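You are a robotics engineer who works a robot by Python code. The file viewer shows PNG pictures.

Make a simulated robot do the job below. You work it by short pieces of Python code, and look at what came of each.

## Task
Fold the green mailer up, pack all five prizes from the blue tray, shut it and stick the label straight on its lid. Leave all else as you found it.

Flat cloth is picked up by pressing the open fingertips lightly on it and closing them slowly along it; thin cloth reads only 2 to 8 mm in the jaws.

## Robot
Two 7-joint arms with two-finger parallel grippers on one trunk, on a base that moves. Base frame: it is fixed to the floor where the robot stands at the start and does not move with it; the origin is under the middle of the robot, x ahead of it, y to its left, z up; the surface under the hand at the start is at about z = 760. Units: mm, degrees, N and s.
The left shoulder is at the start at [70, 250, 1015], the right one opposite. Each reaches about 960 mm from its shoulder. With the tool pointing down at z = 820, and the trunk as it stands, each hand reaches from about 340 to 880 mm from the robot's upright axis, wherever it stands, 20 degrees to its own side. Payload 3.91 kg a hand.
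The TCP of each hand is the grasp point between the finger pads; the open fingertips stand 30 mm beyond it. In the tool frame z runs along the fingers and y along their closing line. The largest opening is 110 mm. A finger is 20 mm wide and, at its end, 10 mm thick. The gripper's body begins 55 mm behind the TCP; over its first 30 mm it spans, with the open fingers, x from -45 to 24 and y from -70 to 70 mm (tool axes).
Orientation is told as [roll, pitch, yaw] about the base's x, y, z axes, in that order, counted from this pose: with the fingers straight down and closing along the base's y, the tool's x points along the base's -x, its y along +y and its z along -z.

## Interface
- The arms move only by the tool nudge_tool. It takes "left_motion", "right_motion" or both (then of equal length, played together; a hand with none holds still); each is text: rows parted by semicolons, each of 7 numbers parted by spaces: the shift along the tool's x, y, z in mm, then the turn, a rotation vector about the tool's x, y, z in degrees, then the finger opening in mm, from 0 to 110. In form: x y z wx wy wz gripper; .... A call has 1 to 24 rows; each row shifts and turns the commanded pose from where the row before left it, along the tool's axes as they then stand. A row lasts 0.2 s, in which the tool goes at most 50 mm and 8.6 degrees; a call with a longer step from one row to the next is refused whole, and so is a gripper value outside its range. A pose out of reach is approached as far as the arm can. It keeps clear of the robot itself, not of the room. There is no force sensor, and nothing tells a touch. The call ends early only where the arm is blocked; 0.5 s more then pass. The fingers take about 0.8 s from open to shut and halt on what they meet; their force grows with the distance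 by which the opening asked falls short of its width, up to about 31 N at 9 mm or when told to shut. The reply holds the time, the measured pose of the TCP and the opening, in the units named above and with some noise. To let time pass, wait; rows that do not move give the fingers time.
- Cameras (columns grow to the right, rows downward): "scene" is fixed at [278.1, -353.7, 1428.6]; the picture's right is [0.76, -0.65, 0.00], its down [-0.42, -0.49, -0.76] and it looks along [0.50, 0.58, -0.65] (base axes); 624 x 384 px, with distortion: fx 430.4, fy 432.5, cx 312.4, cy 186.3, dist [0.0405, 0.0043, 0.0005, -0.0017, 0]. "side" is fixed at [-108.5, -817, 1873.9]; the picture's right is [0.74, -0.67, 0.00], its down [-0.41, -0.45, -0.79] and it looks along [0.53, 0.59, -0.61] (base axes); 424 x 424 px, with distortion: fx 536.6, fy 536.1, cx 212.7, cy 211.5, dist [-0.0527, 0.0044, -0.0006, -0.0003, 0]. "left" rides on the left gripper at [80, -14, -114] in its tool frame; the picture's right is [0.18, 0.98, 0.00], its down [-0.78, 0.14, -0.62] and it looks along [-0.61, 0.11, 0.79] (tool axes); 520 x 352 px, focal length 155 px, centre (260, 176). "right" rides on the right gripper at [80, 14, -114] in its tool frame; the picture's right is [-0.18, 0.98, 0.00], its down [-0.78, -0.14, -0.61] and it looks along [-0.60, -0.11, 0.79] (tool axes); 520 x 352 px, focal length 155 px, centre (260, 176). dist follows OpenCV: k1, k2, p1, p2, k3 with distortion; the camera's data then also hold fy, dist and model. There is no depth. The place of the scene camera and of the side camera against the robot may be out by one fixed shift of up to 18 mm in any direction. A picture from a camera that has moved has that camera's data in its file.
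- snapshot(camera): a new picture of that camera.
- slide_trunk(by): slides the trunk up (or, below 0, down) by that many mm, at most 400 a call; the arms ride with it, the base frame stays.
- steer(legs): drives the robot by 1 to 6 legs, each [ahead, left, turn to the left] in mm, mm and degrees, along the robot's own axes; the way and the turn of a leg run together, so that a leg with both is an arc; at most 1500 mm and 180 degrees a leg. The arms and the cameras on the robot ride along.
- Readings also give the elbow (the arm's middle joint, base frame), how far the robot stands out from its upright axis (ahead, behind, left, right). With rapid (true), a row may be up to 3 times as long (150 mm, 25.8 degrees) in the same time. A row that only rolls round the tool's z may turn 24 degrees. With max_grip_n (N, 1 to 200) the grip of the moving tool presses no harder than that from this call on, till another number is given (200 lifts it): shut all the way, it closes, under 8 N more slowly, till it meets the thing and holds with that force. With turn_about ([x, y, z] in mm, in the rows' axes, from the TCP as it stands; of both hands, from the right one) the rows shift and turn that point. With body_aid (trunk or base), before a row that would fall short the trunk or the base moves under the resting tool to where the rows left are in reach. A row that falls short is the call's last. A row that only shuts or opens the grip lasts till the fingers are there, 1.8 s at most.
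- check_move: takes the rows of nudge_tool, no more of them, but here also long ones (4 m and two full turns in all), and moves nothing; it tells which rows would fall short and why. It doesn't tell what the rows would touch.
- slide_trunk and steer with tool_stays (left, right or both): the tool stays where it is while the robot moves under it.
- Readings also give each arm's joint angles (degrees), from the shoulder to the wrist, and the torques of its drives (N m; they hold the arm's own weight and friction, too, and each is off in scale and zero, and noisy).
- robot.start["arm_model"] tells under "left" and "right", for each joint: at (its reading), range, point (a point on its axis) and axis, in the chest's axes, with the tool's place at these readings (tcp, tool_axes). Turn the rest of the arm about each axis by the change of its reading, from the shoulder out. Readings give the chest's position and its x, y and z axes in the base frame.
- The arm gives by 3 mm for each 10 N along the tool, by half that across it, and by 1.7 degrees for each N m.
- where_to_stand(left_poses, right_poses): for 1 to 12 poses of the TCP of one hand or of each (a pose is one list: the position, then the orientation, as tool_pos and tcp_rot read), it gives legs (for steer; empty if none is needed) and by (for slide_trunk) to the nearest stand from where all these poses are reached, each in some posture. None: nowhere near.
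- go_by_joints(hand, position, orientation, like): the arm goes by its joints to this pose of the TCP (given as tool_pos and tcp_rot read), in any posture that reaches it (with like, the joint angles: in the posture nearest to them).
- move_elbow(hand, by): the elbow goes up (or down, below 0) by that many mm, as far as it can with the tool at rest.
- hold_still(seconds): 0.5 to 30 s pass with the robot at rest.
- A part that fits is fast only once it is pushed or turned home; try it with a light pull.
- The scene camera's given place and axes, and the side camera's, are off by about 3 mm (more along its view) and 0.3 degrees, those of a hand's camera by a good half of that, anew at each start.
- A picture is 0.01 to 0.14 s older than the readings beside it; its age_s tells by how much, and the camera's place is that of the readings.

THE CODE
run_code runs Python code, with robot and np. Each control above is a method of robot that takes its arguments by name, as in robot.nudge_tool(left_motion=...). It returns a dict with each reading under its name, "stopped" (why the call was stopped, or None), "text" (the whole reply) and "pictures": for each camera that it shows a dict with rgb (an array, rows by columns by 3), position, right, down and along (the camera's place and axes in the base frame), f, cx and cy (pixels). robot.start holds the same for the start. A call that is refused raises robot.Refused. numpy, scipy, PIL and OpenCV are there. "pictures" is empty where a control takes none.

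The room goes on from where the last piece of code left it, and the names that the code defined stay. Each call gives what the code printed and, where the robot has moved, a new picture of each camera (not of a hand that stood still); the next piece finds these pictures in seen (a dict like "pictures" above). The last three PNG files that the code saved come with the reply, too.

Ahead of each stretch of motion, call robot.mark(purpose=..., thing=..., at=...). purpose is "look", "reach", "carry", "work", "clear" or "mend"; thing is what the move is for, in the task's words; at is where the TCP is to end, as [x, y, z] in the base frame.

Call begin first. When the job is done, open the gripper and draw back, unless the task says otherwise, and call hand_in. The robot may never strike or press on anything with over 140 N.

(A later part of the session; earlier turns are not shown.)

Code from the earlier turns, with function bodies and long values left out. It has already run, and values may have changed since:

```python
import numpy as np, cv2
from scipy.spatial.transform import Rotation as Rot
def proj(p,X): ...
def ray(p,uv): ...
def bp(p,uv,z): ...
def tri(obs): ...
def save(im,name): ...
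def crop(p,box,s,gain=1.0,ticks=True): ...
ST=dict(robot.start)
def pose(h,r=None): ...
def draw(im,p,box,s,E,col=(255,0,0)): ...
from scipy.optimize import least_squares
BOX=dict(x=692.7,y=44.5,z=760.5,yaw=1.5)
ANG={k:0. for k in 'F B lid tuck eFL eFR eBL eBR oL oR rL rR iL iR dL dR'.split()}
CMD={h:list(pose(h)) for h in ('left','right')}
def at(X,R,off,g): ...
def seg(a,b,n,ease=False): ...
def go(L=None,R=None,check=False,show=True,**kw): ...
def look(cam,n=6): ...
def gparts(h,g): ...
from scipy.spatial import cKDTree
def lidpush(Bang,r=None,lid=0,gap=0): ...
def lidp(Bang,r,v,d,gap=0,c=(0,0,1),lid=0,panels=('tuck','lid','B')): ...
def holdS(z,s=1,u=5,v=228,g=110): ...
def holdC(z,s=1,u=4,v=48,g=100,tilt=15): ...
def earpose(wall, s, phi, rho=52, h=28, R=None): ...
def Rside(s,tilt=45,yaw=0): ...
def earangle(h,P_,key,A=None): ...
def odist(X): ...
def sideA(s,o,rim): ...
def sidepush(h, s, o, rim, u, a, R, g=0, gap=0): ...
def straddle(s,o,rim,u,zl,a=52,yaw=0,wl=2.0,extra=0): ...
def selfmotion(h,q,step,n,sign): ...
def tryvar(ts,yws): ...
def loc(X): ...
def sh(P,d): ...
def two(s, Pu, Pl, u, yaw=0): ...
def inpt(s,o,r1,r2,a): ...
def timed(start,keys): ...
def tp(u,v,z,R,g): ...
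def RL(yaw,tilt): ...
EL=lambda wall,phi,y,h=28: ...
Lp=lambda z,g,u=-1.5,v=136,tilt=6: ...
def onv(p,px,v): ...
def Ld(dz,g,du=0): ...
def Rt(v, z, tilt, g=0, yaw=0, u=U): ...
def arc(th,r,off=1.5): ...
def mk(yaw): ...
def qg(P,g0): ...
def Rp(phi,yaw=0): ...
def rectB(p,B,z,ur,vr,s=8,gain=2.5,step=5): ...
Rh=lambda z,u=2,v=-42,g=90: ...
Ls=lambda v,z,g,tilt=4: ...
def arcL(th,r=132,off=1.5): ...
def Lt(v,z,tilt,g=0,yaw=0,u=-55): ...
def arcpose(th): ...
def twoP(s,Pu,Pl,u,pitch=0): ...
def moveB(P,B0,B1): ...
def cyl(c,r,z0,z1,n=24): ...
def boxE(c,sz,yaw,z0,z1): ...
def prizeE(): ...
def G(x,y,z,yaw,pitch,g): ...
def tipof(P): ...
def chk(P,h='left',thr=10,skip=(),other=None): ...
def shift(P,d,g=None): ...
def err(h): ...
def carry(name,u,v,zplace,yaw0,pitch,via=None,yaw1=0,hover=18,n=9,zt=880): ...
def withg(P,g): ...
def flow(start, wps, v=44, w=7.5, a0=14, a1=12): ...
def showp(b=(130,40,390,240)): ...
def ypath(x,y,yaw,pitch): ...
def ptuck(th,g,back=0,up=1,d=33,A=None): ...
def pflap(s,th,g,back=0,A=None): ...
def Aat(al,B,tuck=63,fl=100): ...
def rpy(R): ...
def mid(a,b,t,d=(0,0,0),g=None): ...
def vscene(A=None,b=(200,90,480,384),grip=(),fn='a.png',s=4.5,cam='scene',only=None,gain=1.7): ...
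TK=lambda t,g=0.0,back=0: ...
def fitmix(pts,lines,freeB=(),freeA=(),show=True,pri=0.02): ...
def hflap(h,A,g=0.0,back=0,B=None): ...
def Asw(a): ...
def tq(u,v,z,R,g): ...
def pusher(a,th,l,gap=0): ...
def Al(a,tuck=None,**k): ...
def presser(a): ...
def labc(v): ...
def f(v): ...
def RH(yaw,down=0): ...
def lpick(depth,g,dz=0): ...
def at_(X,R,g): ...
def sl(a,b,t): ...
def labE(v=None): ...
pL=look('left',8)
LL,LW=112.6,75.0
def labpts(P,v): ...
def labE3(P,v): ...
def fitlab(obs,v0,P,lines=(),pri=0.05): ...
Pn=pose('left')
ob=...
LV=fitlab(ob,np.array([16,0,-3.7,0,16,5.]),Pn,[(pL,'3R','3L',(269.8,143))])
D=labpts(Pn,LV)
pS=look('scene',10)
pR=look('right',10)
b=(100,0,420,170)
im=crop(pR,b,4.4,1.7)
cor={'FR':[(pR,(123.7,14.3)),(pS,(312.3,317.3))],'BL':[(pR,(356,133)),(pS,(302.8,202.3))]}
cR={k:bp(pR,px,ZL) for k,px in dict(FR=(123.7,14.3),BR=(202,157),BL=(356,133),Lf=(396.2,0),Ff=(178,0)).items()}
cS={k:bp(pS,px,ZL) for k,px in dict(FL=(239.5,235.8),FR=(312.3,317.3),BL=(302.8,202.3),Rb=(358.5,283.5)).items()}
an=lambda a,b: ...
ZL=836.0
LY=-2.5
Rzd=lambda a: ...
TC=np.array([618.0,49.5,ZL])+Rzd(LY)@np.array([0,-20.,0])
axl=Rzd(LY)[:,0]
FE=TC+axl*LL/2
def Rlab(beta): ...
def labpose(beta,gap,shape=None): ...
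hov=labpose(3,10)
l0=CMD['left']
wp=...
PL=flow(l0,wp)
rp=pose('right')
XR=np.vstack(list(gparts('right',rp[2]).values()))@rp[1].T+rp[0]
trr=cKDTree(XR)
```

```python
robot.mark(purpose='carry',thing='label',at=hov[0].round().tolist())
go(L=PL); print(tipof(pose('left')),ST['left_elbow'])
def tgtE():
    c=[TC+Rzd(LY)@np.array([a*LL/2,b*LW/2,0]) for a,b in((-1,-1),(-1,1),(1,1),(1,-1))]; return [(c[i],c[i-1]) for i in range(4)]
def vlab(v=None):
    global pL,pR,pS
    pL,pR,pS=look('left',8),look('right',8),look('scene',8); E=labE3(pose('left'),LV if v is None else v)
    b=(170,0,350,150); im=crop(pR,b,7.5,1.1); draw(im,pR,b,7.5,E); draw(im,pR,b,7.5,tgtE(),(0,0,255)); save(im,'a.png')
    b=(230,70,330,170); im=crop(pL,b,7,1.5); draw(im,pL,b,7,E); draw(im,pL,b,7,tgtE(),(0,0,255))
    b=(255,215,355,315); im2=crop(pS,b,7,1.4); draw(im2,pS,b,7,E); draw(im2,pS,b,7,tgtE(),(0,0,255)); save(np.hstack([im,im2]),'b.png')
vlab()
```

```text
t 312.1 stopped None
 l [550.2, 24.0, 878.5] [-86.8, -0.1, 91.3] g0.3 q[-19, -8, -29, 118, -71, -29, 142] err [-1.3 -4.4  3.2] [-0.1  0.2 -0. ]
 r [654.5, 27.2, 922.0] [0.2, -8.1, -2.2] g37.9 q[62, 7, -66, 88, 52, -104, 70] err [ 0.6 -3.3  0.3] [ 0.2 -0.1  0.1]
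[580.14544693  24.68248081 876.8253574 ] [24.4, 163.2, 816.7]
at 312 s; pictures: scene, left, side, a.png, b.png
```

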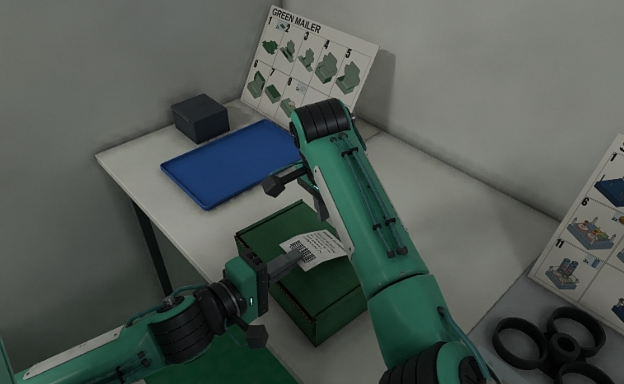

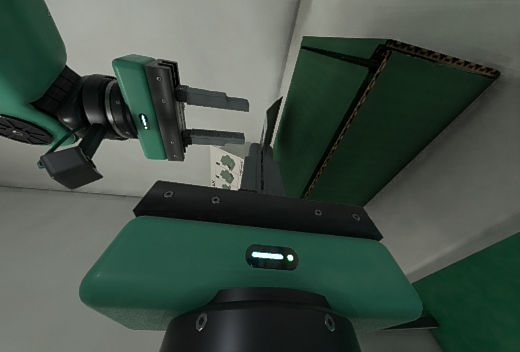

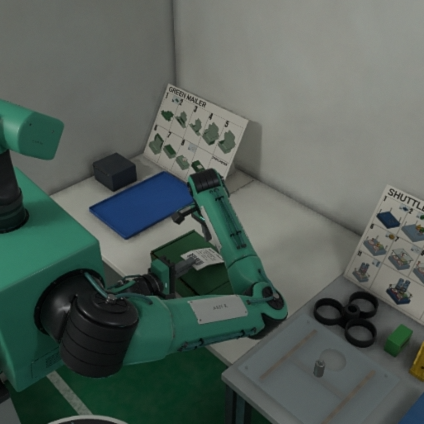

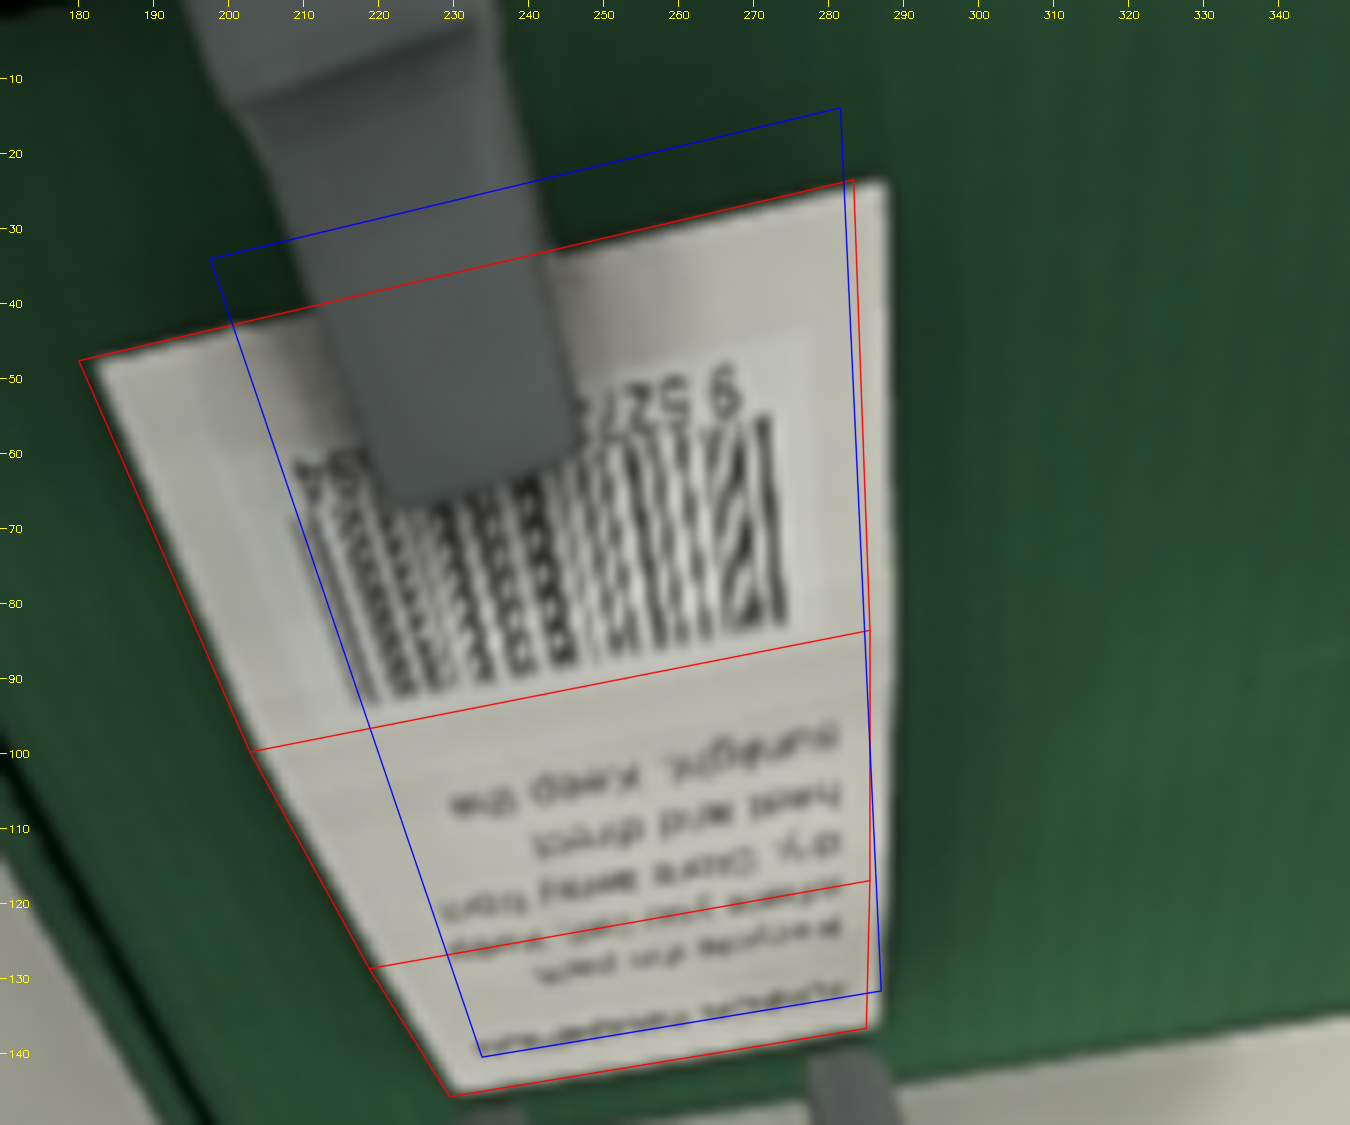

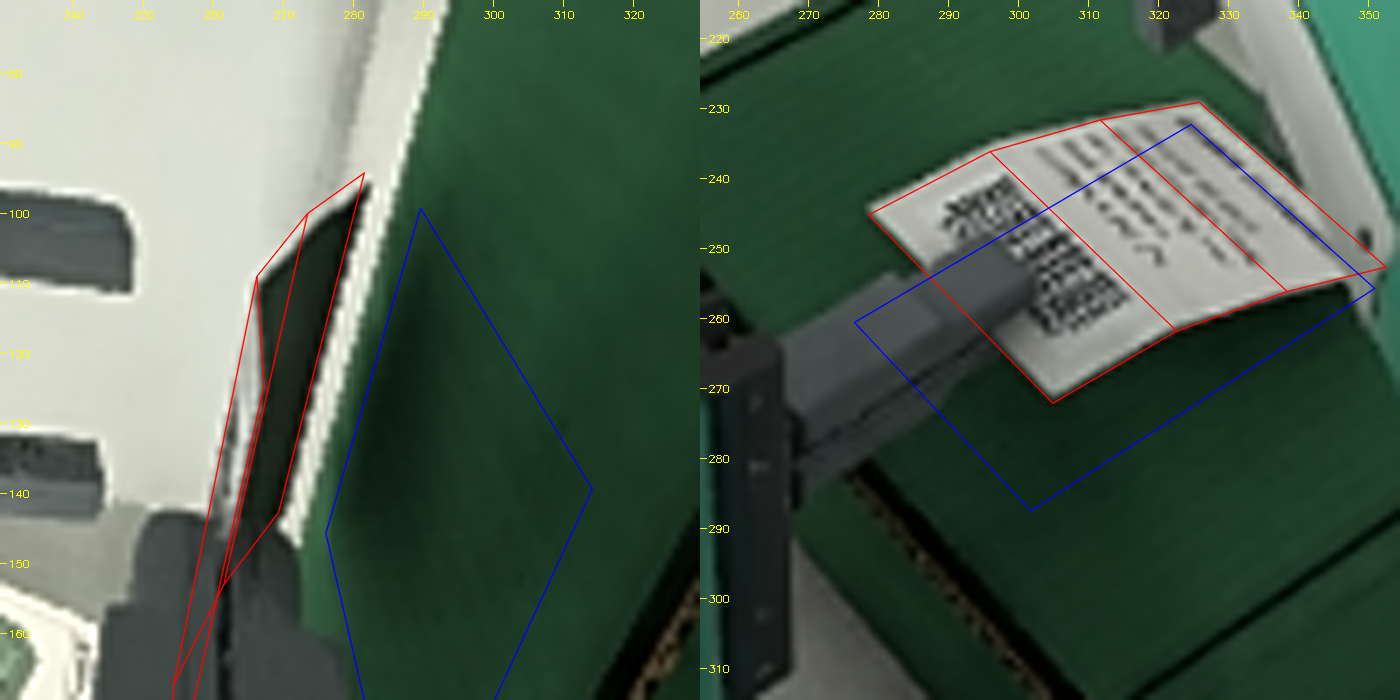

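```python
D=labpts(pose('left'),LV)
q={k:bp(pR,px,D[k][2]) for k,px in {'0R':(182,48),'0L':(288,23.4),'3R':(230.4,145.2),'3L':(287,136.4)}.items()}
print({k:(v.round(1),(v-D[k]).round(1)) for k,v in q.items()})
print('label yaw',an(q['0R'],q['3R']),an(q['0L'],q['3L']),an(q['0R'],q['0L'])-90,an(q['3R'],q['3L'])-90)
b=(100,0,420,170); im=crop(pR,b,4.4,2.0); save(im,'a.png')
```

```text
{'0R': (array([563.5,  -8.8, 877.8]), array([0.5, 1.3, 0. ])), '0L': (array([566.9,  68. , 877.6]), array([0.7, 3.2, 0. ])), '3R': (array([670. , -13.3, 849.1]), array([-0.4,  1.6,  0. ])), '3L': (array([674. ,  62.7, 849. ]), array([0.4, 2.6, 0. ]))}
label yaw -2.42 -2.83 -2.5400000000000063 -3.049999999999997
at 312 s; pictures: a.png
```

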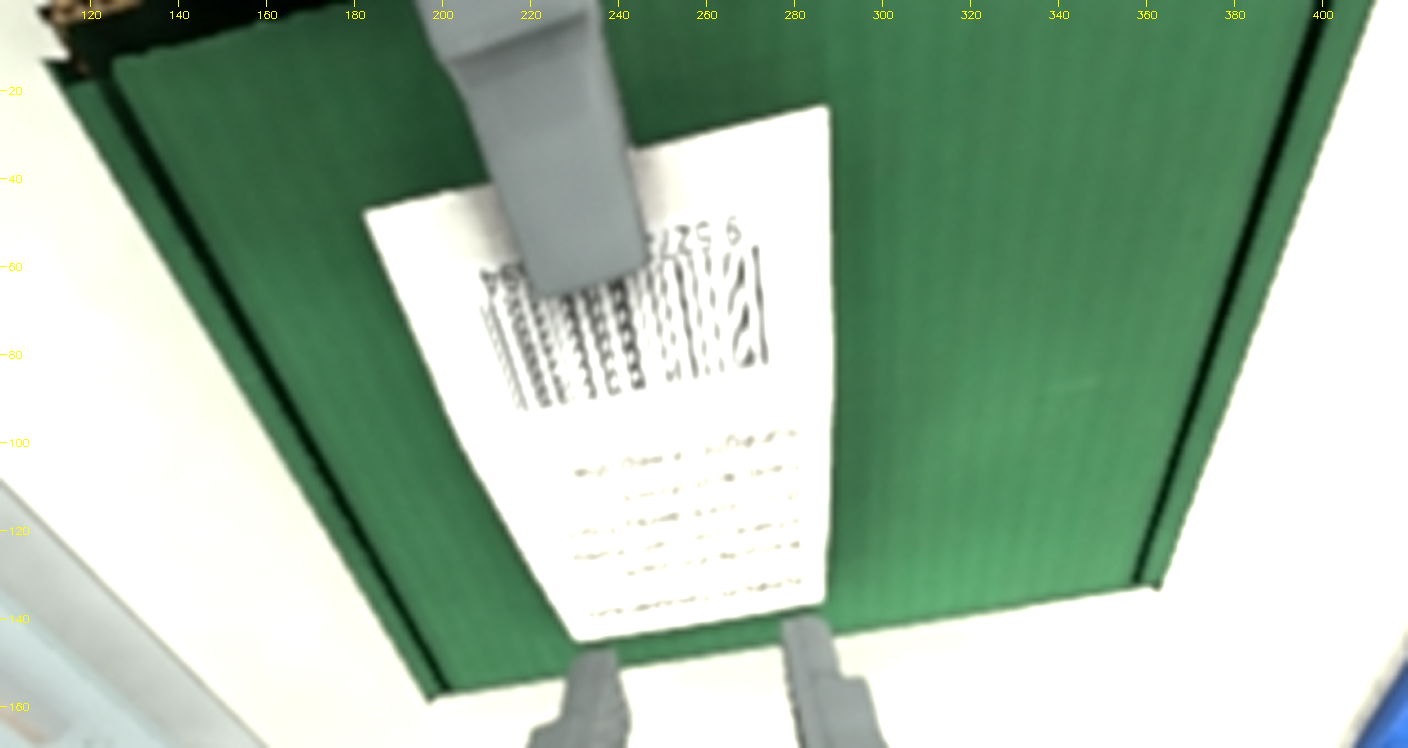

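```python
offL=-err('left')+np.array([0,-2.1,0])
PL=[shift(p,offL) for p in (labpose(3.5,7),labpose(4.5,1.5),labpose(6.5,0,(8,2.5)),labpose(8.5,0,(2.5,-0.8)),labpose(10,0,(-1,-2.5)))]
PL[-1]=shift(PL[-1],(0,0,0.5))
print([tipof(p).round(1) for p in PL])
RPR=Rp(5)
def dab(u,z,g=38.0): return at(TC+axl*u+np.array([0,0,z]),RPR,(0,0,30),g)
eRr=-err('right')*np.array([1,0.8,1])
PR=seg(CMD['right'],shift(dab(38,15),eRr),5,ease=True)
robot.mark(purpose='carry',thing='label',at=PL[-1][0].round().tolist())
go(L=PL,R=PR); print(tipof(pose('left')),tipof(pose('right')))
vlab(np.r_[LV[:4],-1,-2.5])
```

```text
[array([582.9,  31.4, 868.4]), array([583.4,  31.4, 864.5]), array([580.7,  31.5, 855.8]), array([579.2,  31.6, 849.9]), array([578.8,  31.6, 847.3])]
t 313.5 stopped None
 l [549.5, 29.5, 855.5] [-79.9, -0.7, 91.2] g0.3 q[-18, -7, -29, 118, -61, -34, 134] err [ 0.3 -1.4  3. ] [ 0.   0.1 -0.1]
 r [654.0, 29.2, 878.6] [0.2, -5.1, -2.2] g37.9 q[59, 6, -67, 84, 51, -101, 68] err [ 2.1 -1.4 -2. ] [ 0.2 -0.1  0.3]
[579.02727182  30.18279594 850.23939085] [656.66886695  29.20226926 848.71895008]
at 314 s; pictures: scene, right, left, side, a.png, b.png
```

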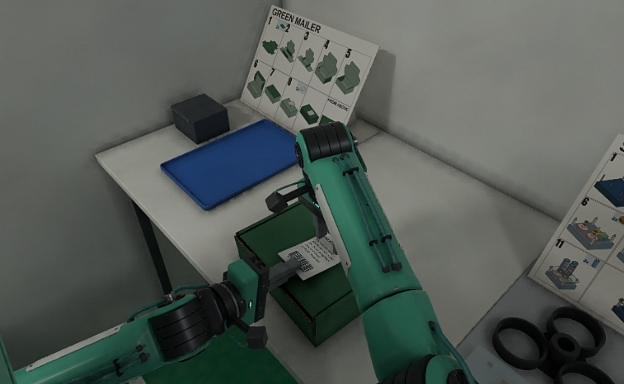

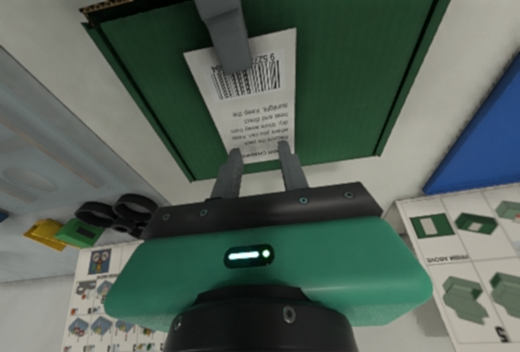

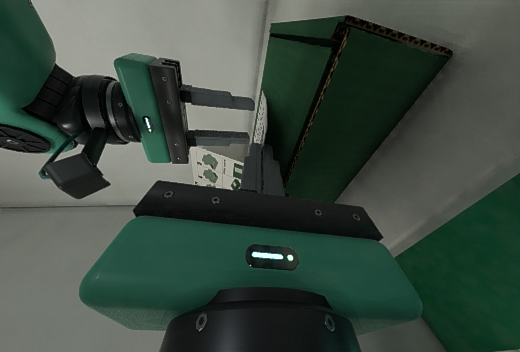

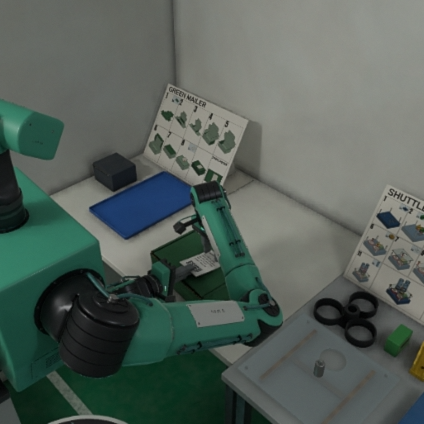

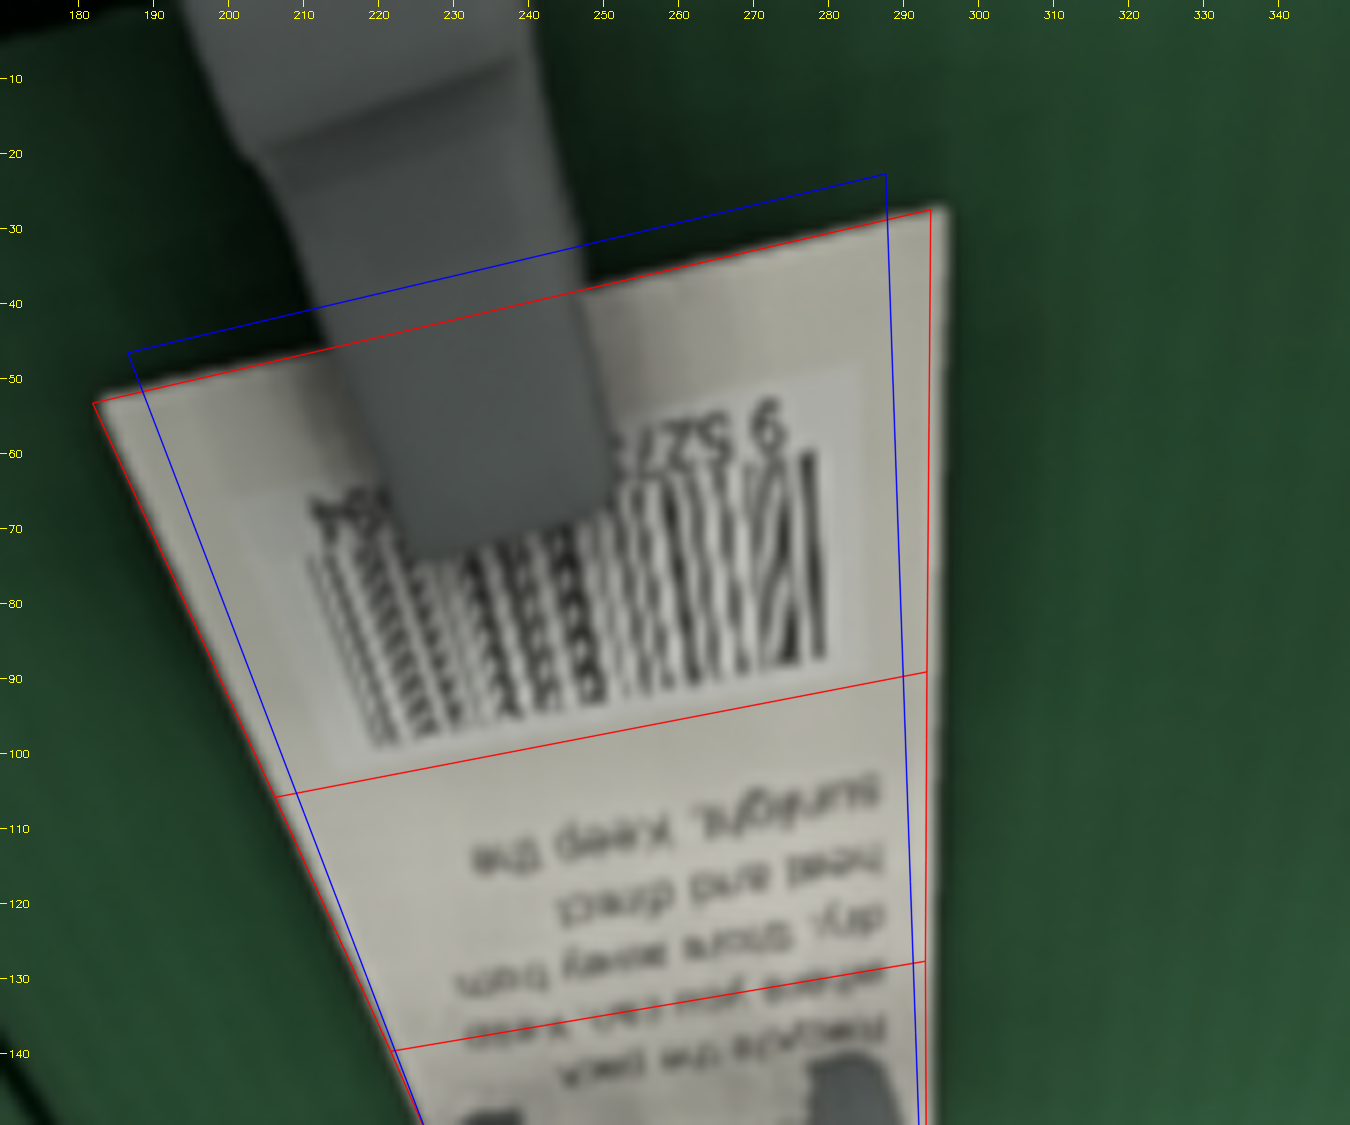

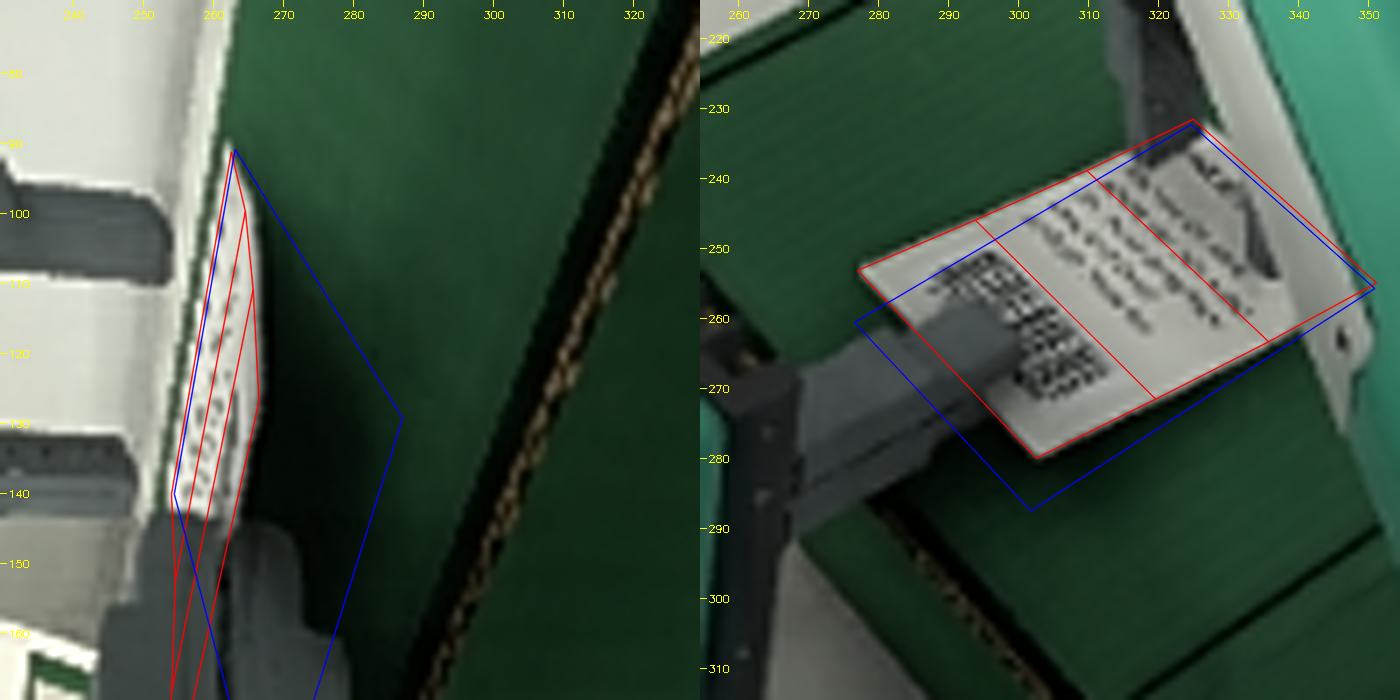

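```python
r0=CMD['right']; tq0=np.array(ST['right_joint torques'])
PR=[shift(r0,(-0.5,0.3,-7)),shift(r0,(-1,0.5,-12)),shift(r0,(-1,0.5,-15)),shift(r0,(-1,0.5,-15))]
robot.mark(purpose='work',thing='press the label onto the lid',at=PR[-1][0].round().tolist())
go(R=PR); print(tipof(pose('left')),tipof(pose('right')),tq0,ST['right_joint torques'])
vlab(np.r_[LV[:4],4,-14])
```

```text
t 314.5 stopped None
 l [549.4, 29.5, 855.6] [-79.9, -0.7, 91.2] g0.3 q[-18, -7, -29, 118, -61, -34, 134] err [ 0.2 -1.4  3.1] [ 0.   0.1 -0.1]
 r [652.5, 29.3, 867.4] [0.1, -5.2, -2.3] g37.9 q[58, 6, -67, 84, 50, -100, 68] err [ 1.6 -1.8  1.8] [ 0.1 -0.2  0.2]
[578.92727182  30.18279594 850.33939085] [655.21888414  29.2432004  837.52351355] [22.46 -2.64  8.01  5.15 -0.11  0.13  0.08] [20.11, -2.47, 4.82, 4.27, 0.09, 0.05, 0.09]
at 315 s; pictures: scene, right, side, a.png, b.png
```

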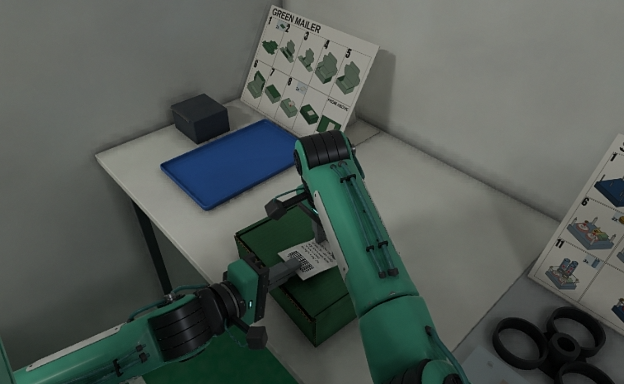

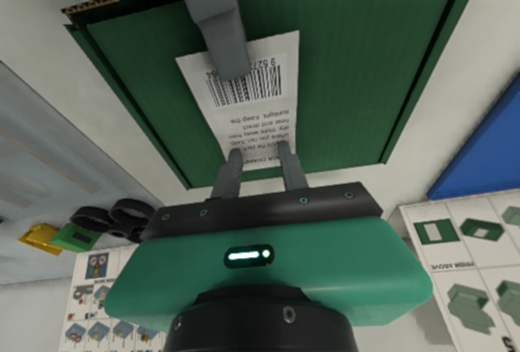

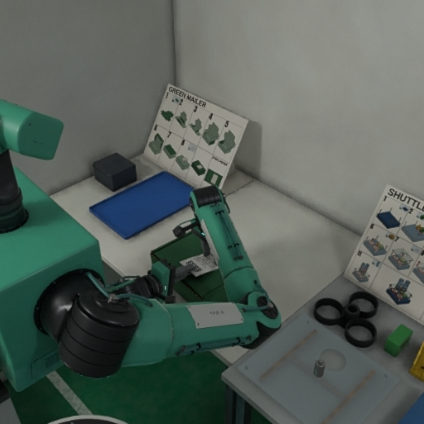

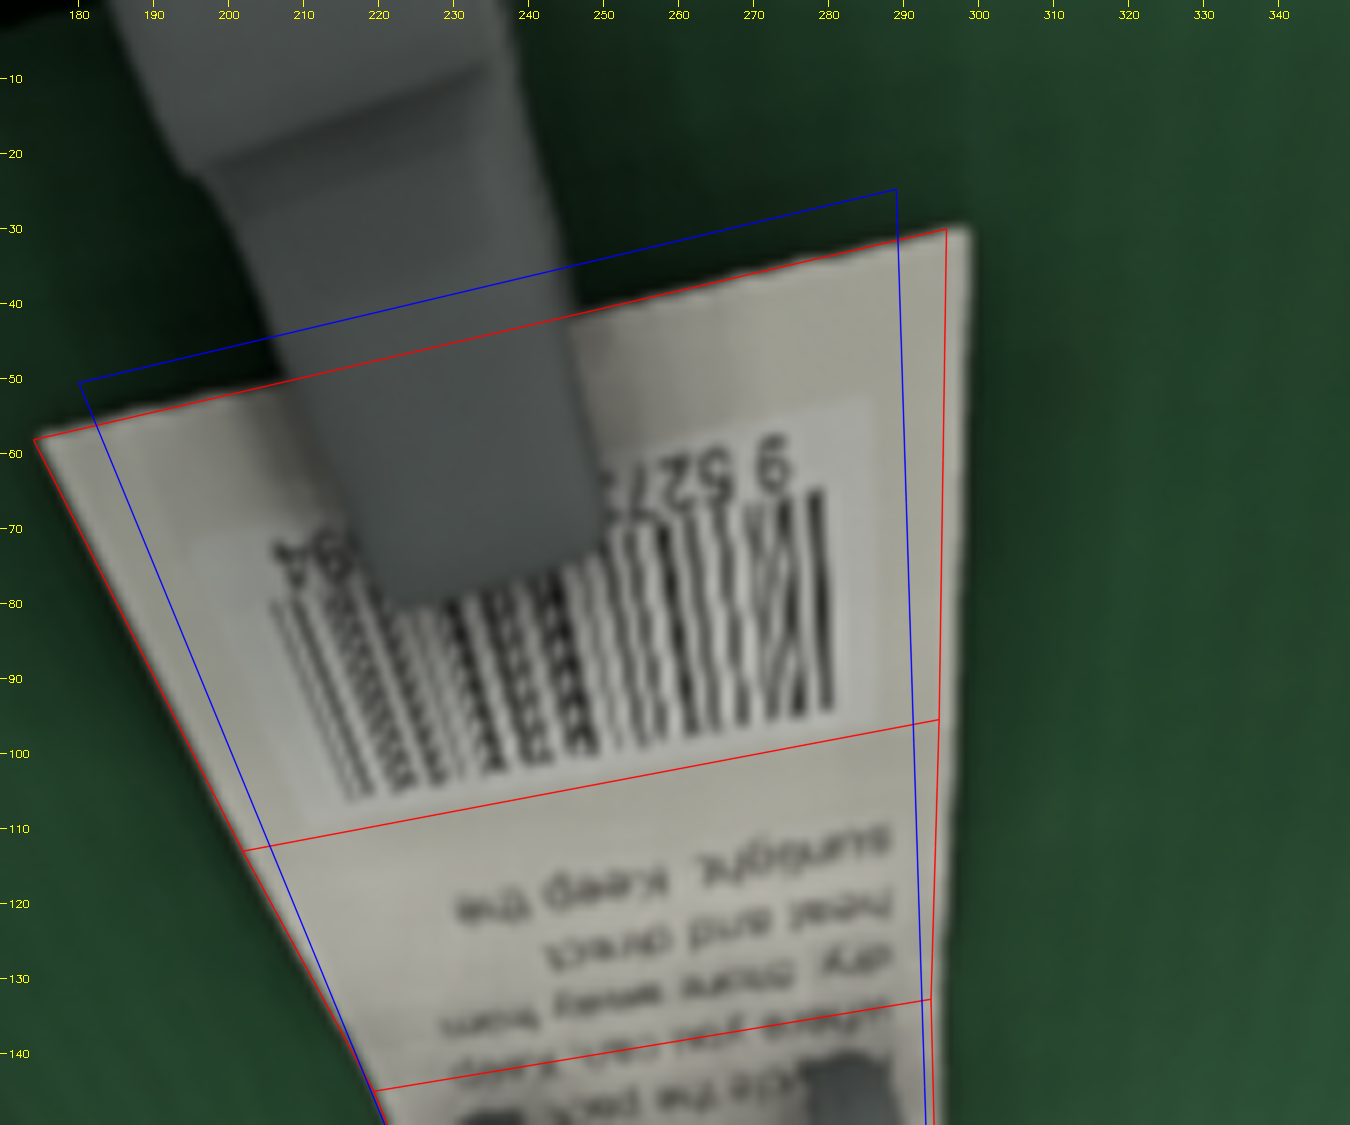

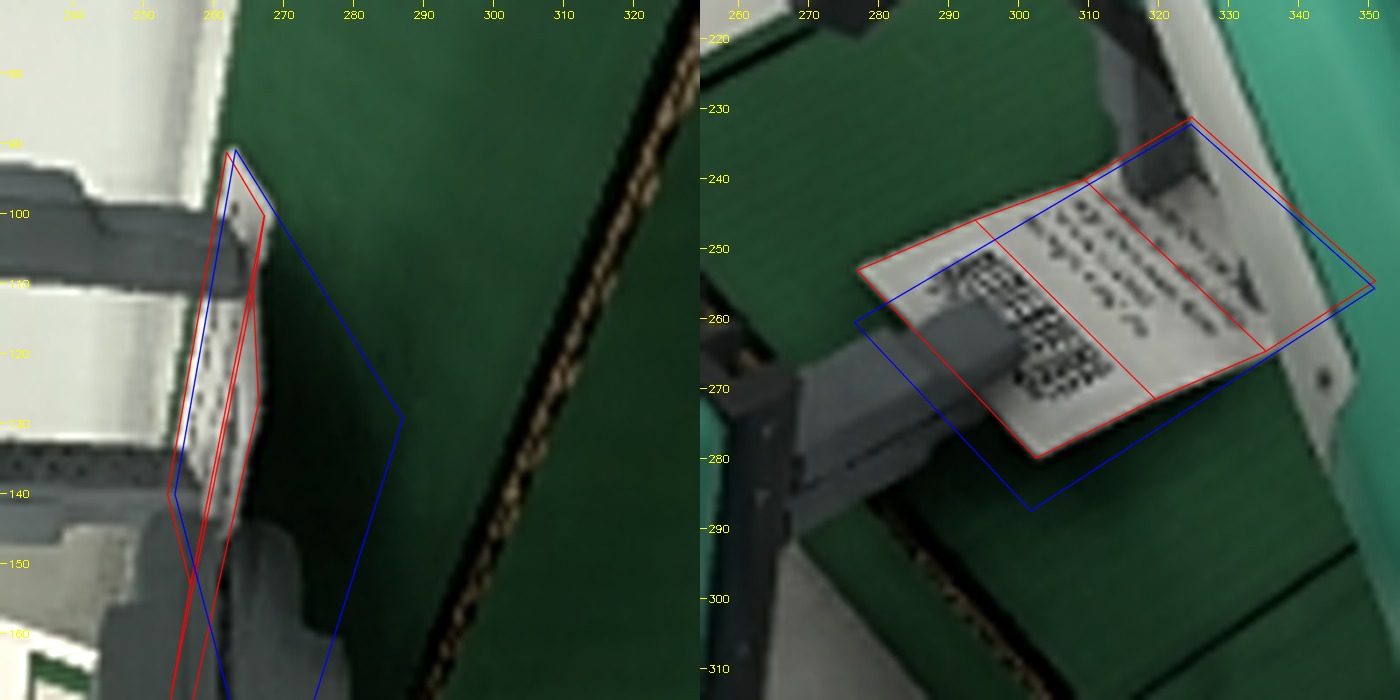

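```python
l0=CMD['left']; l1=[l0[0],l0[1],7.0]; bk=-l0[1][:,2]
PL=[l1,shift(l1,bk*7+[0,0,0.5]),shift(l1,bk*20+[0,0,0.5]),shift(l1,bk*38+[0,0,1]),shift(l1,bk*54+[0,0,2]),shift(l1,bk*62+[0,0,2])]
robot.mark(purpose='clear',thing='label',at=PL[-1][0].round().tolist())
go(L=PL); print(tipof(pose('left')),tipof(pose('right')))
def vlab2():
    global pL,pR,pS
    pL,pR,pS=look('left',8),look('right',8),look('scene',8)
    b=(140,0,360,180); im=crop(pR,b,6,1.1); draw(im,pR,b,6,tgtE(),(0,0,255)); save(im,'a.png')
    b=(230,55,330,155); im=crop(pL,b,7,1.5); draw(im,pL,b,7,tgtE(),(0,0,255))
    b=(255,215,355,315); im2=crop(pS,b,7,1.4); draw(im2,pS,b,7,tgtE(),(0,0,255)); save(np.hstack([im,im2]),'b.png')
vlab2()
```

```text
t 316.4 stopped None
 l [486.5, 28.8, 868.9] [-79.8, -0.7, 91.2] g6.6 q[-27, -6, -33, 124, -68, -33, 136] err [-1.7 -0.6  3.6] [ 0.   0.2 -0.1]
 r [651.4, 28.9, 866.0] [0.1, -5.2, -2.3] g37.9 q[58, 6, -68, 84, 50, -100, 68] err [ 0.5 -2.2  0.4] [ 0.1 -0.2  0.2]
[516.0180335   29.48323223 863.58785427] [654.11888414  28.8432004  836.12351355]
at 316 s; pictures: scene, left, side, a.png, b.png
```

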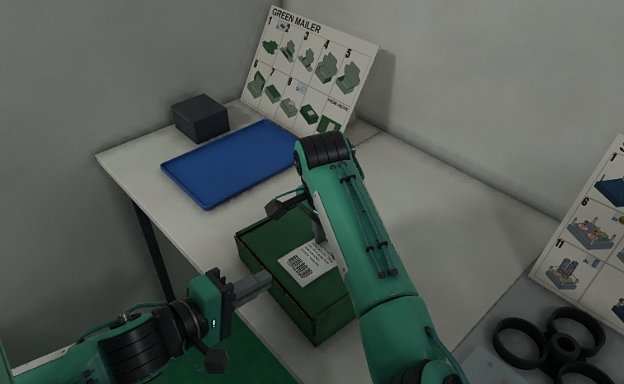

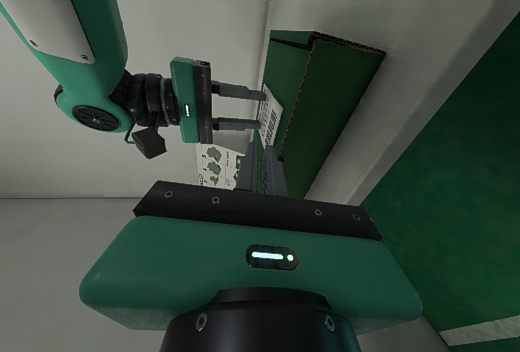

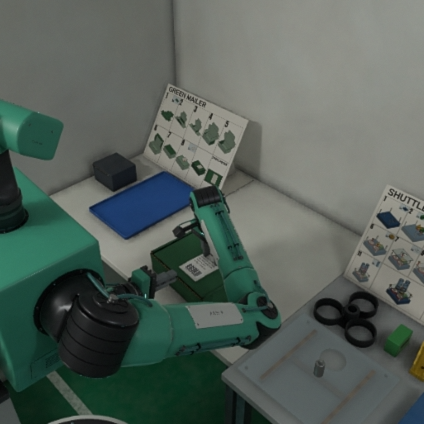

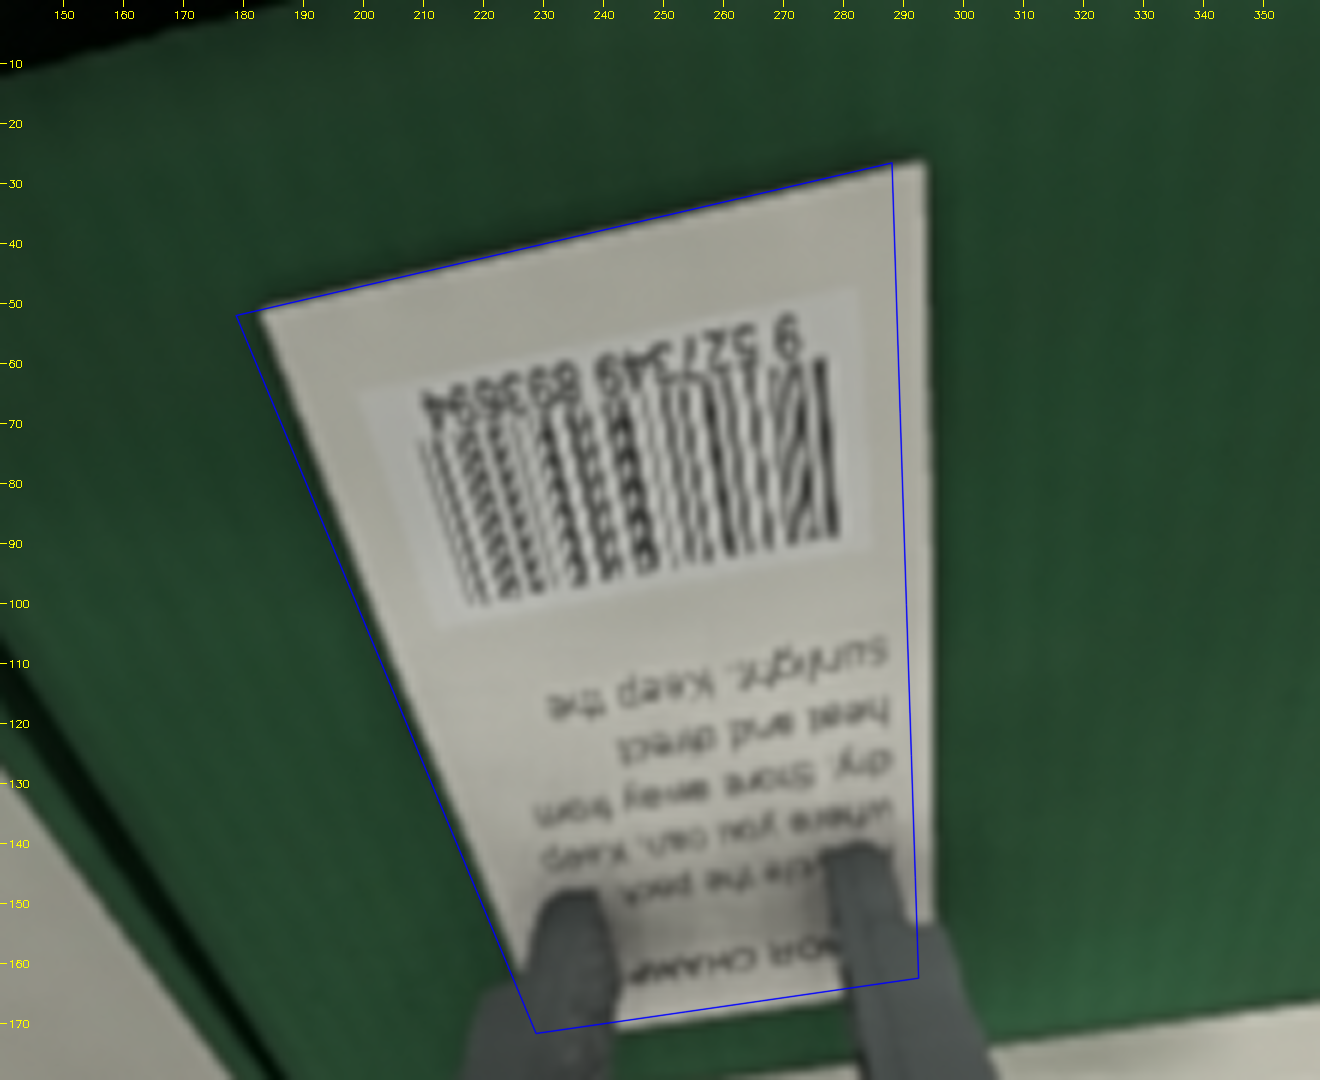

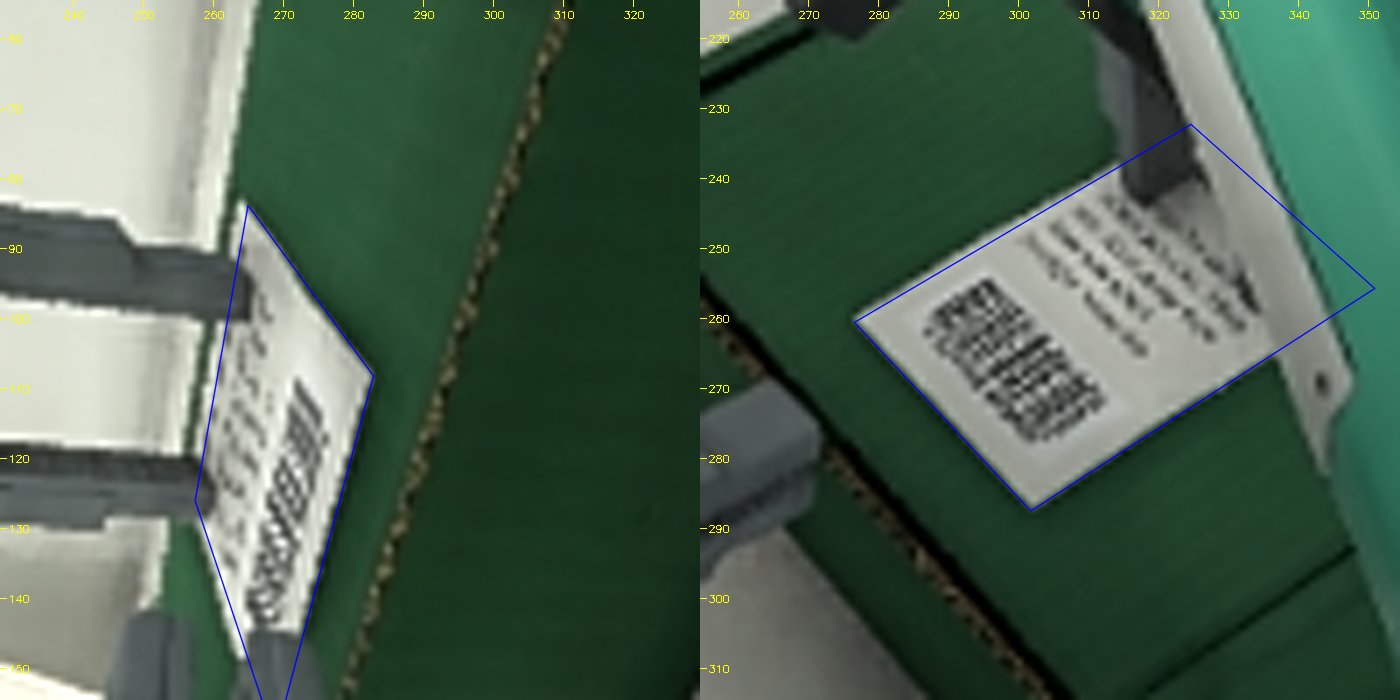

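```python
r0=CMD['right']; z0=tipof(r0)[2]; print(z0)
def rel(du,z,dy=1.5): return shift(r0,axl*du+np.array([0,dy,z-z0]))
PR=[rel(-2,843,0.3),rel(-20,847),rel(-37,842),rel(-38,835),rel(-38,832.6),rel(-38,832.6)]
robot.mark(purpose='work',thing='press the label onto the lid',at=PR[-1][0].round().tolist())
go(R=PR); print(tipof(pose('right')),ST['right_joint torques'])
vlab2()
```

```text
835.708042062247
t 317.6 stopped None
 l [486.5, 29.2, 869.3] [-79.9, -0.7, 91.2] g6.6 q[-27, -6, -33, 125, -67, -34, 136] err [-1.7 -0.2  4. ] [ 0.   0.1 -0.1]
 r [611.6, 32.9, 864.9] [0.1, -5.2, -2.4] g38.3 q[56, 8, -69, 90, 50, -102, 73] err [-1.4 -1.4  2.4] [ 0.1 -0.2  0.1]
[614.31878087  32.83845514 835.02351355] [19.91, -3.13, 5.31, 3.97, 0.08, 0.19, 0.02]
at 318 s; pictures: scene, right, side, a.png, b.png
```

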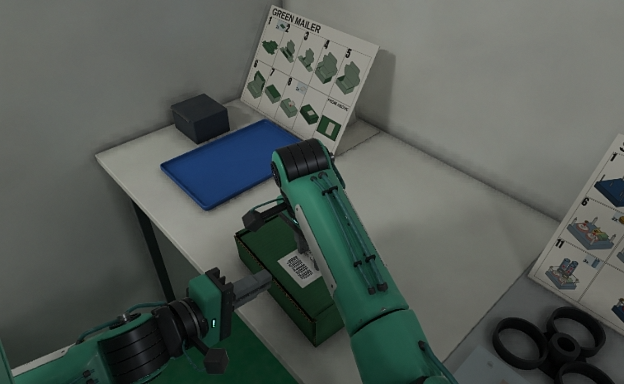

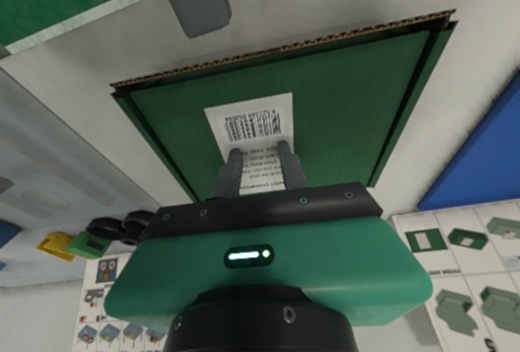

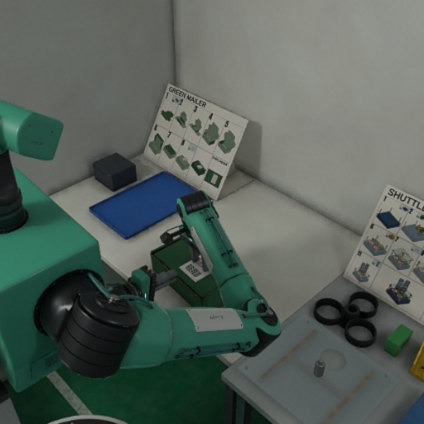

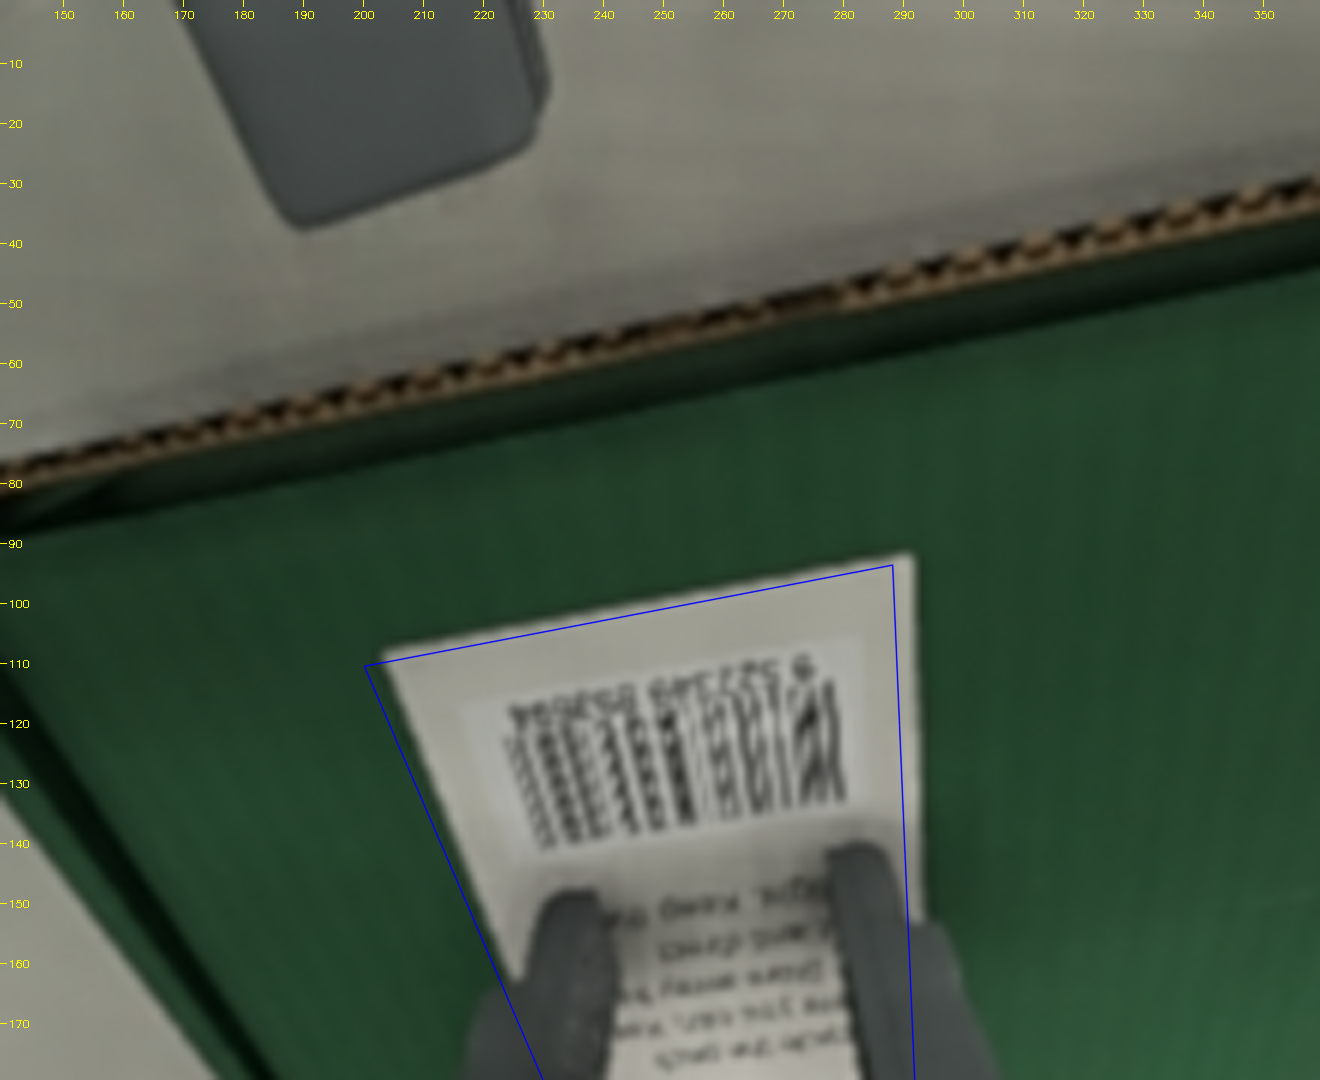

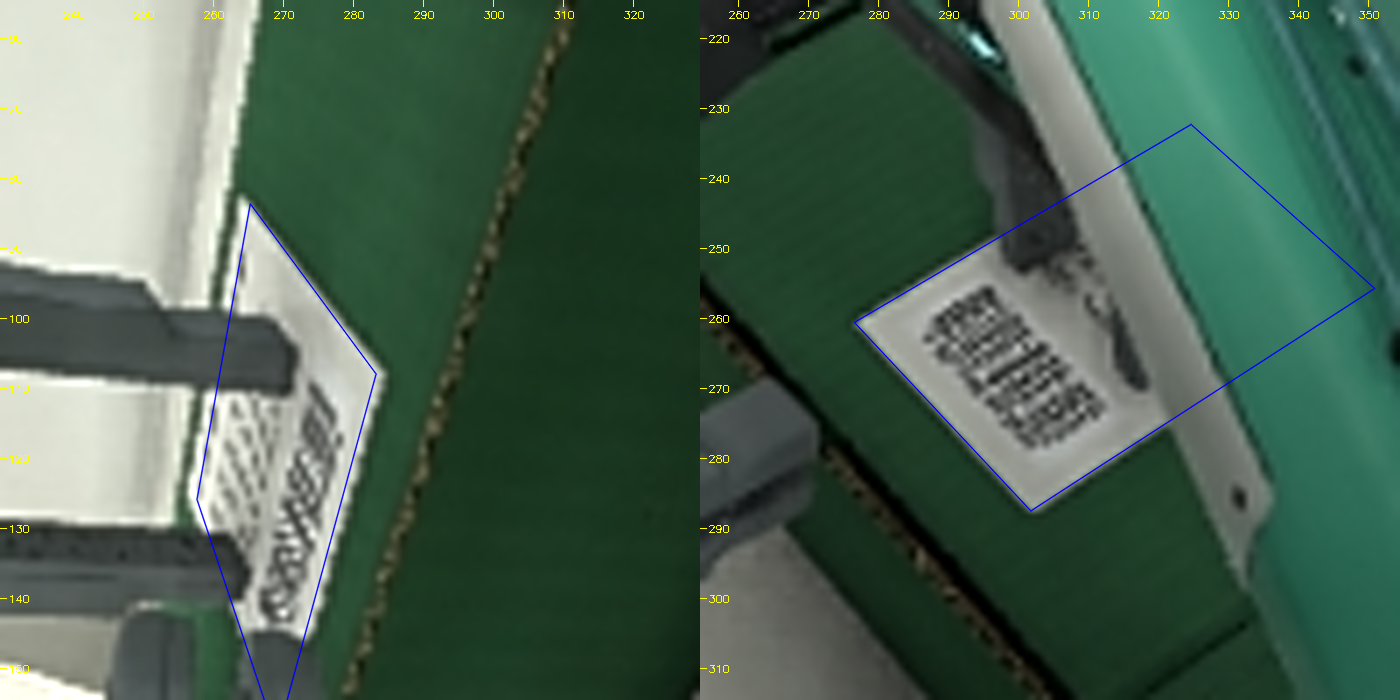

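```python
PR=[rel(-40,841),rel(-56,846),rel(-72,841),rel(-73,834),rel(-73,830.6),rel(-73,830.6)]
robot.mark(purpose='work',thing='press the label onto the lid',at=PR[-1][0].round().tolist())
go(R=PR); print(tipof(pose('right')),ST['right_joint torques'])
vlab2()
```

```text
t 318.9 stopped None
 l [486.4, 29.2, 869.0] [-79.9, -0.7, 91.2] g6.6 q[-27, -6, -33, 124, -68, -33, 136] err [-1.8 -0.2  3.7] [ 0.   0.1 -0.1]
 r [577.8, 34.1, 863.2] [0.1, -5.2, -2.4] g38.2 q[57, 9, -73, 96, 52, -102, 79] err [-0.2 -1.7  2.7] [ 0.1 -0.2  0.1]
[580.51878087  34.03845514 833.32351355] [17.63, -1.87, 5.13, 3.43, 0.15, 0.15, -0.04]
at 319 s; pictures: scene, right, side, a.png, b.png
```

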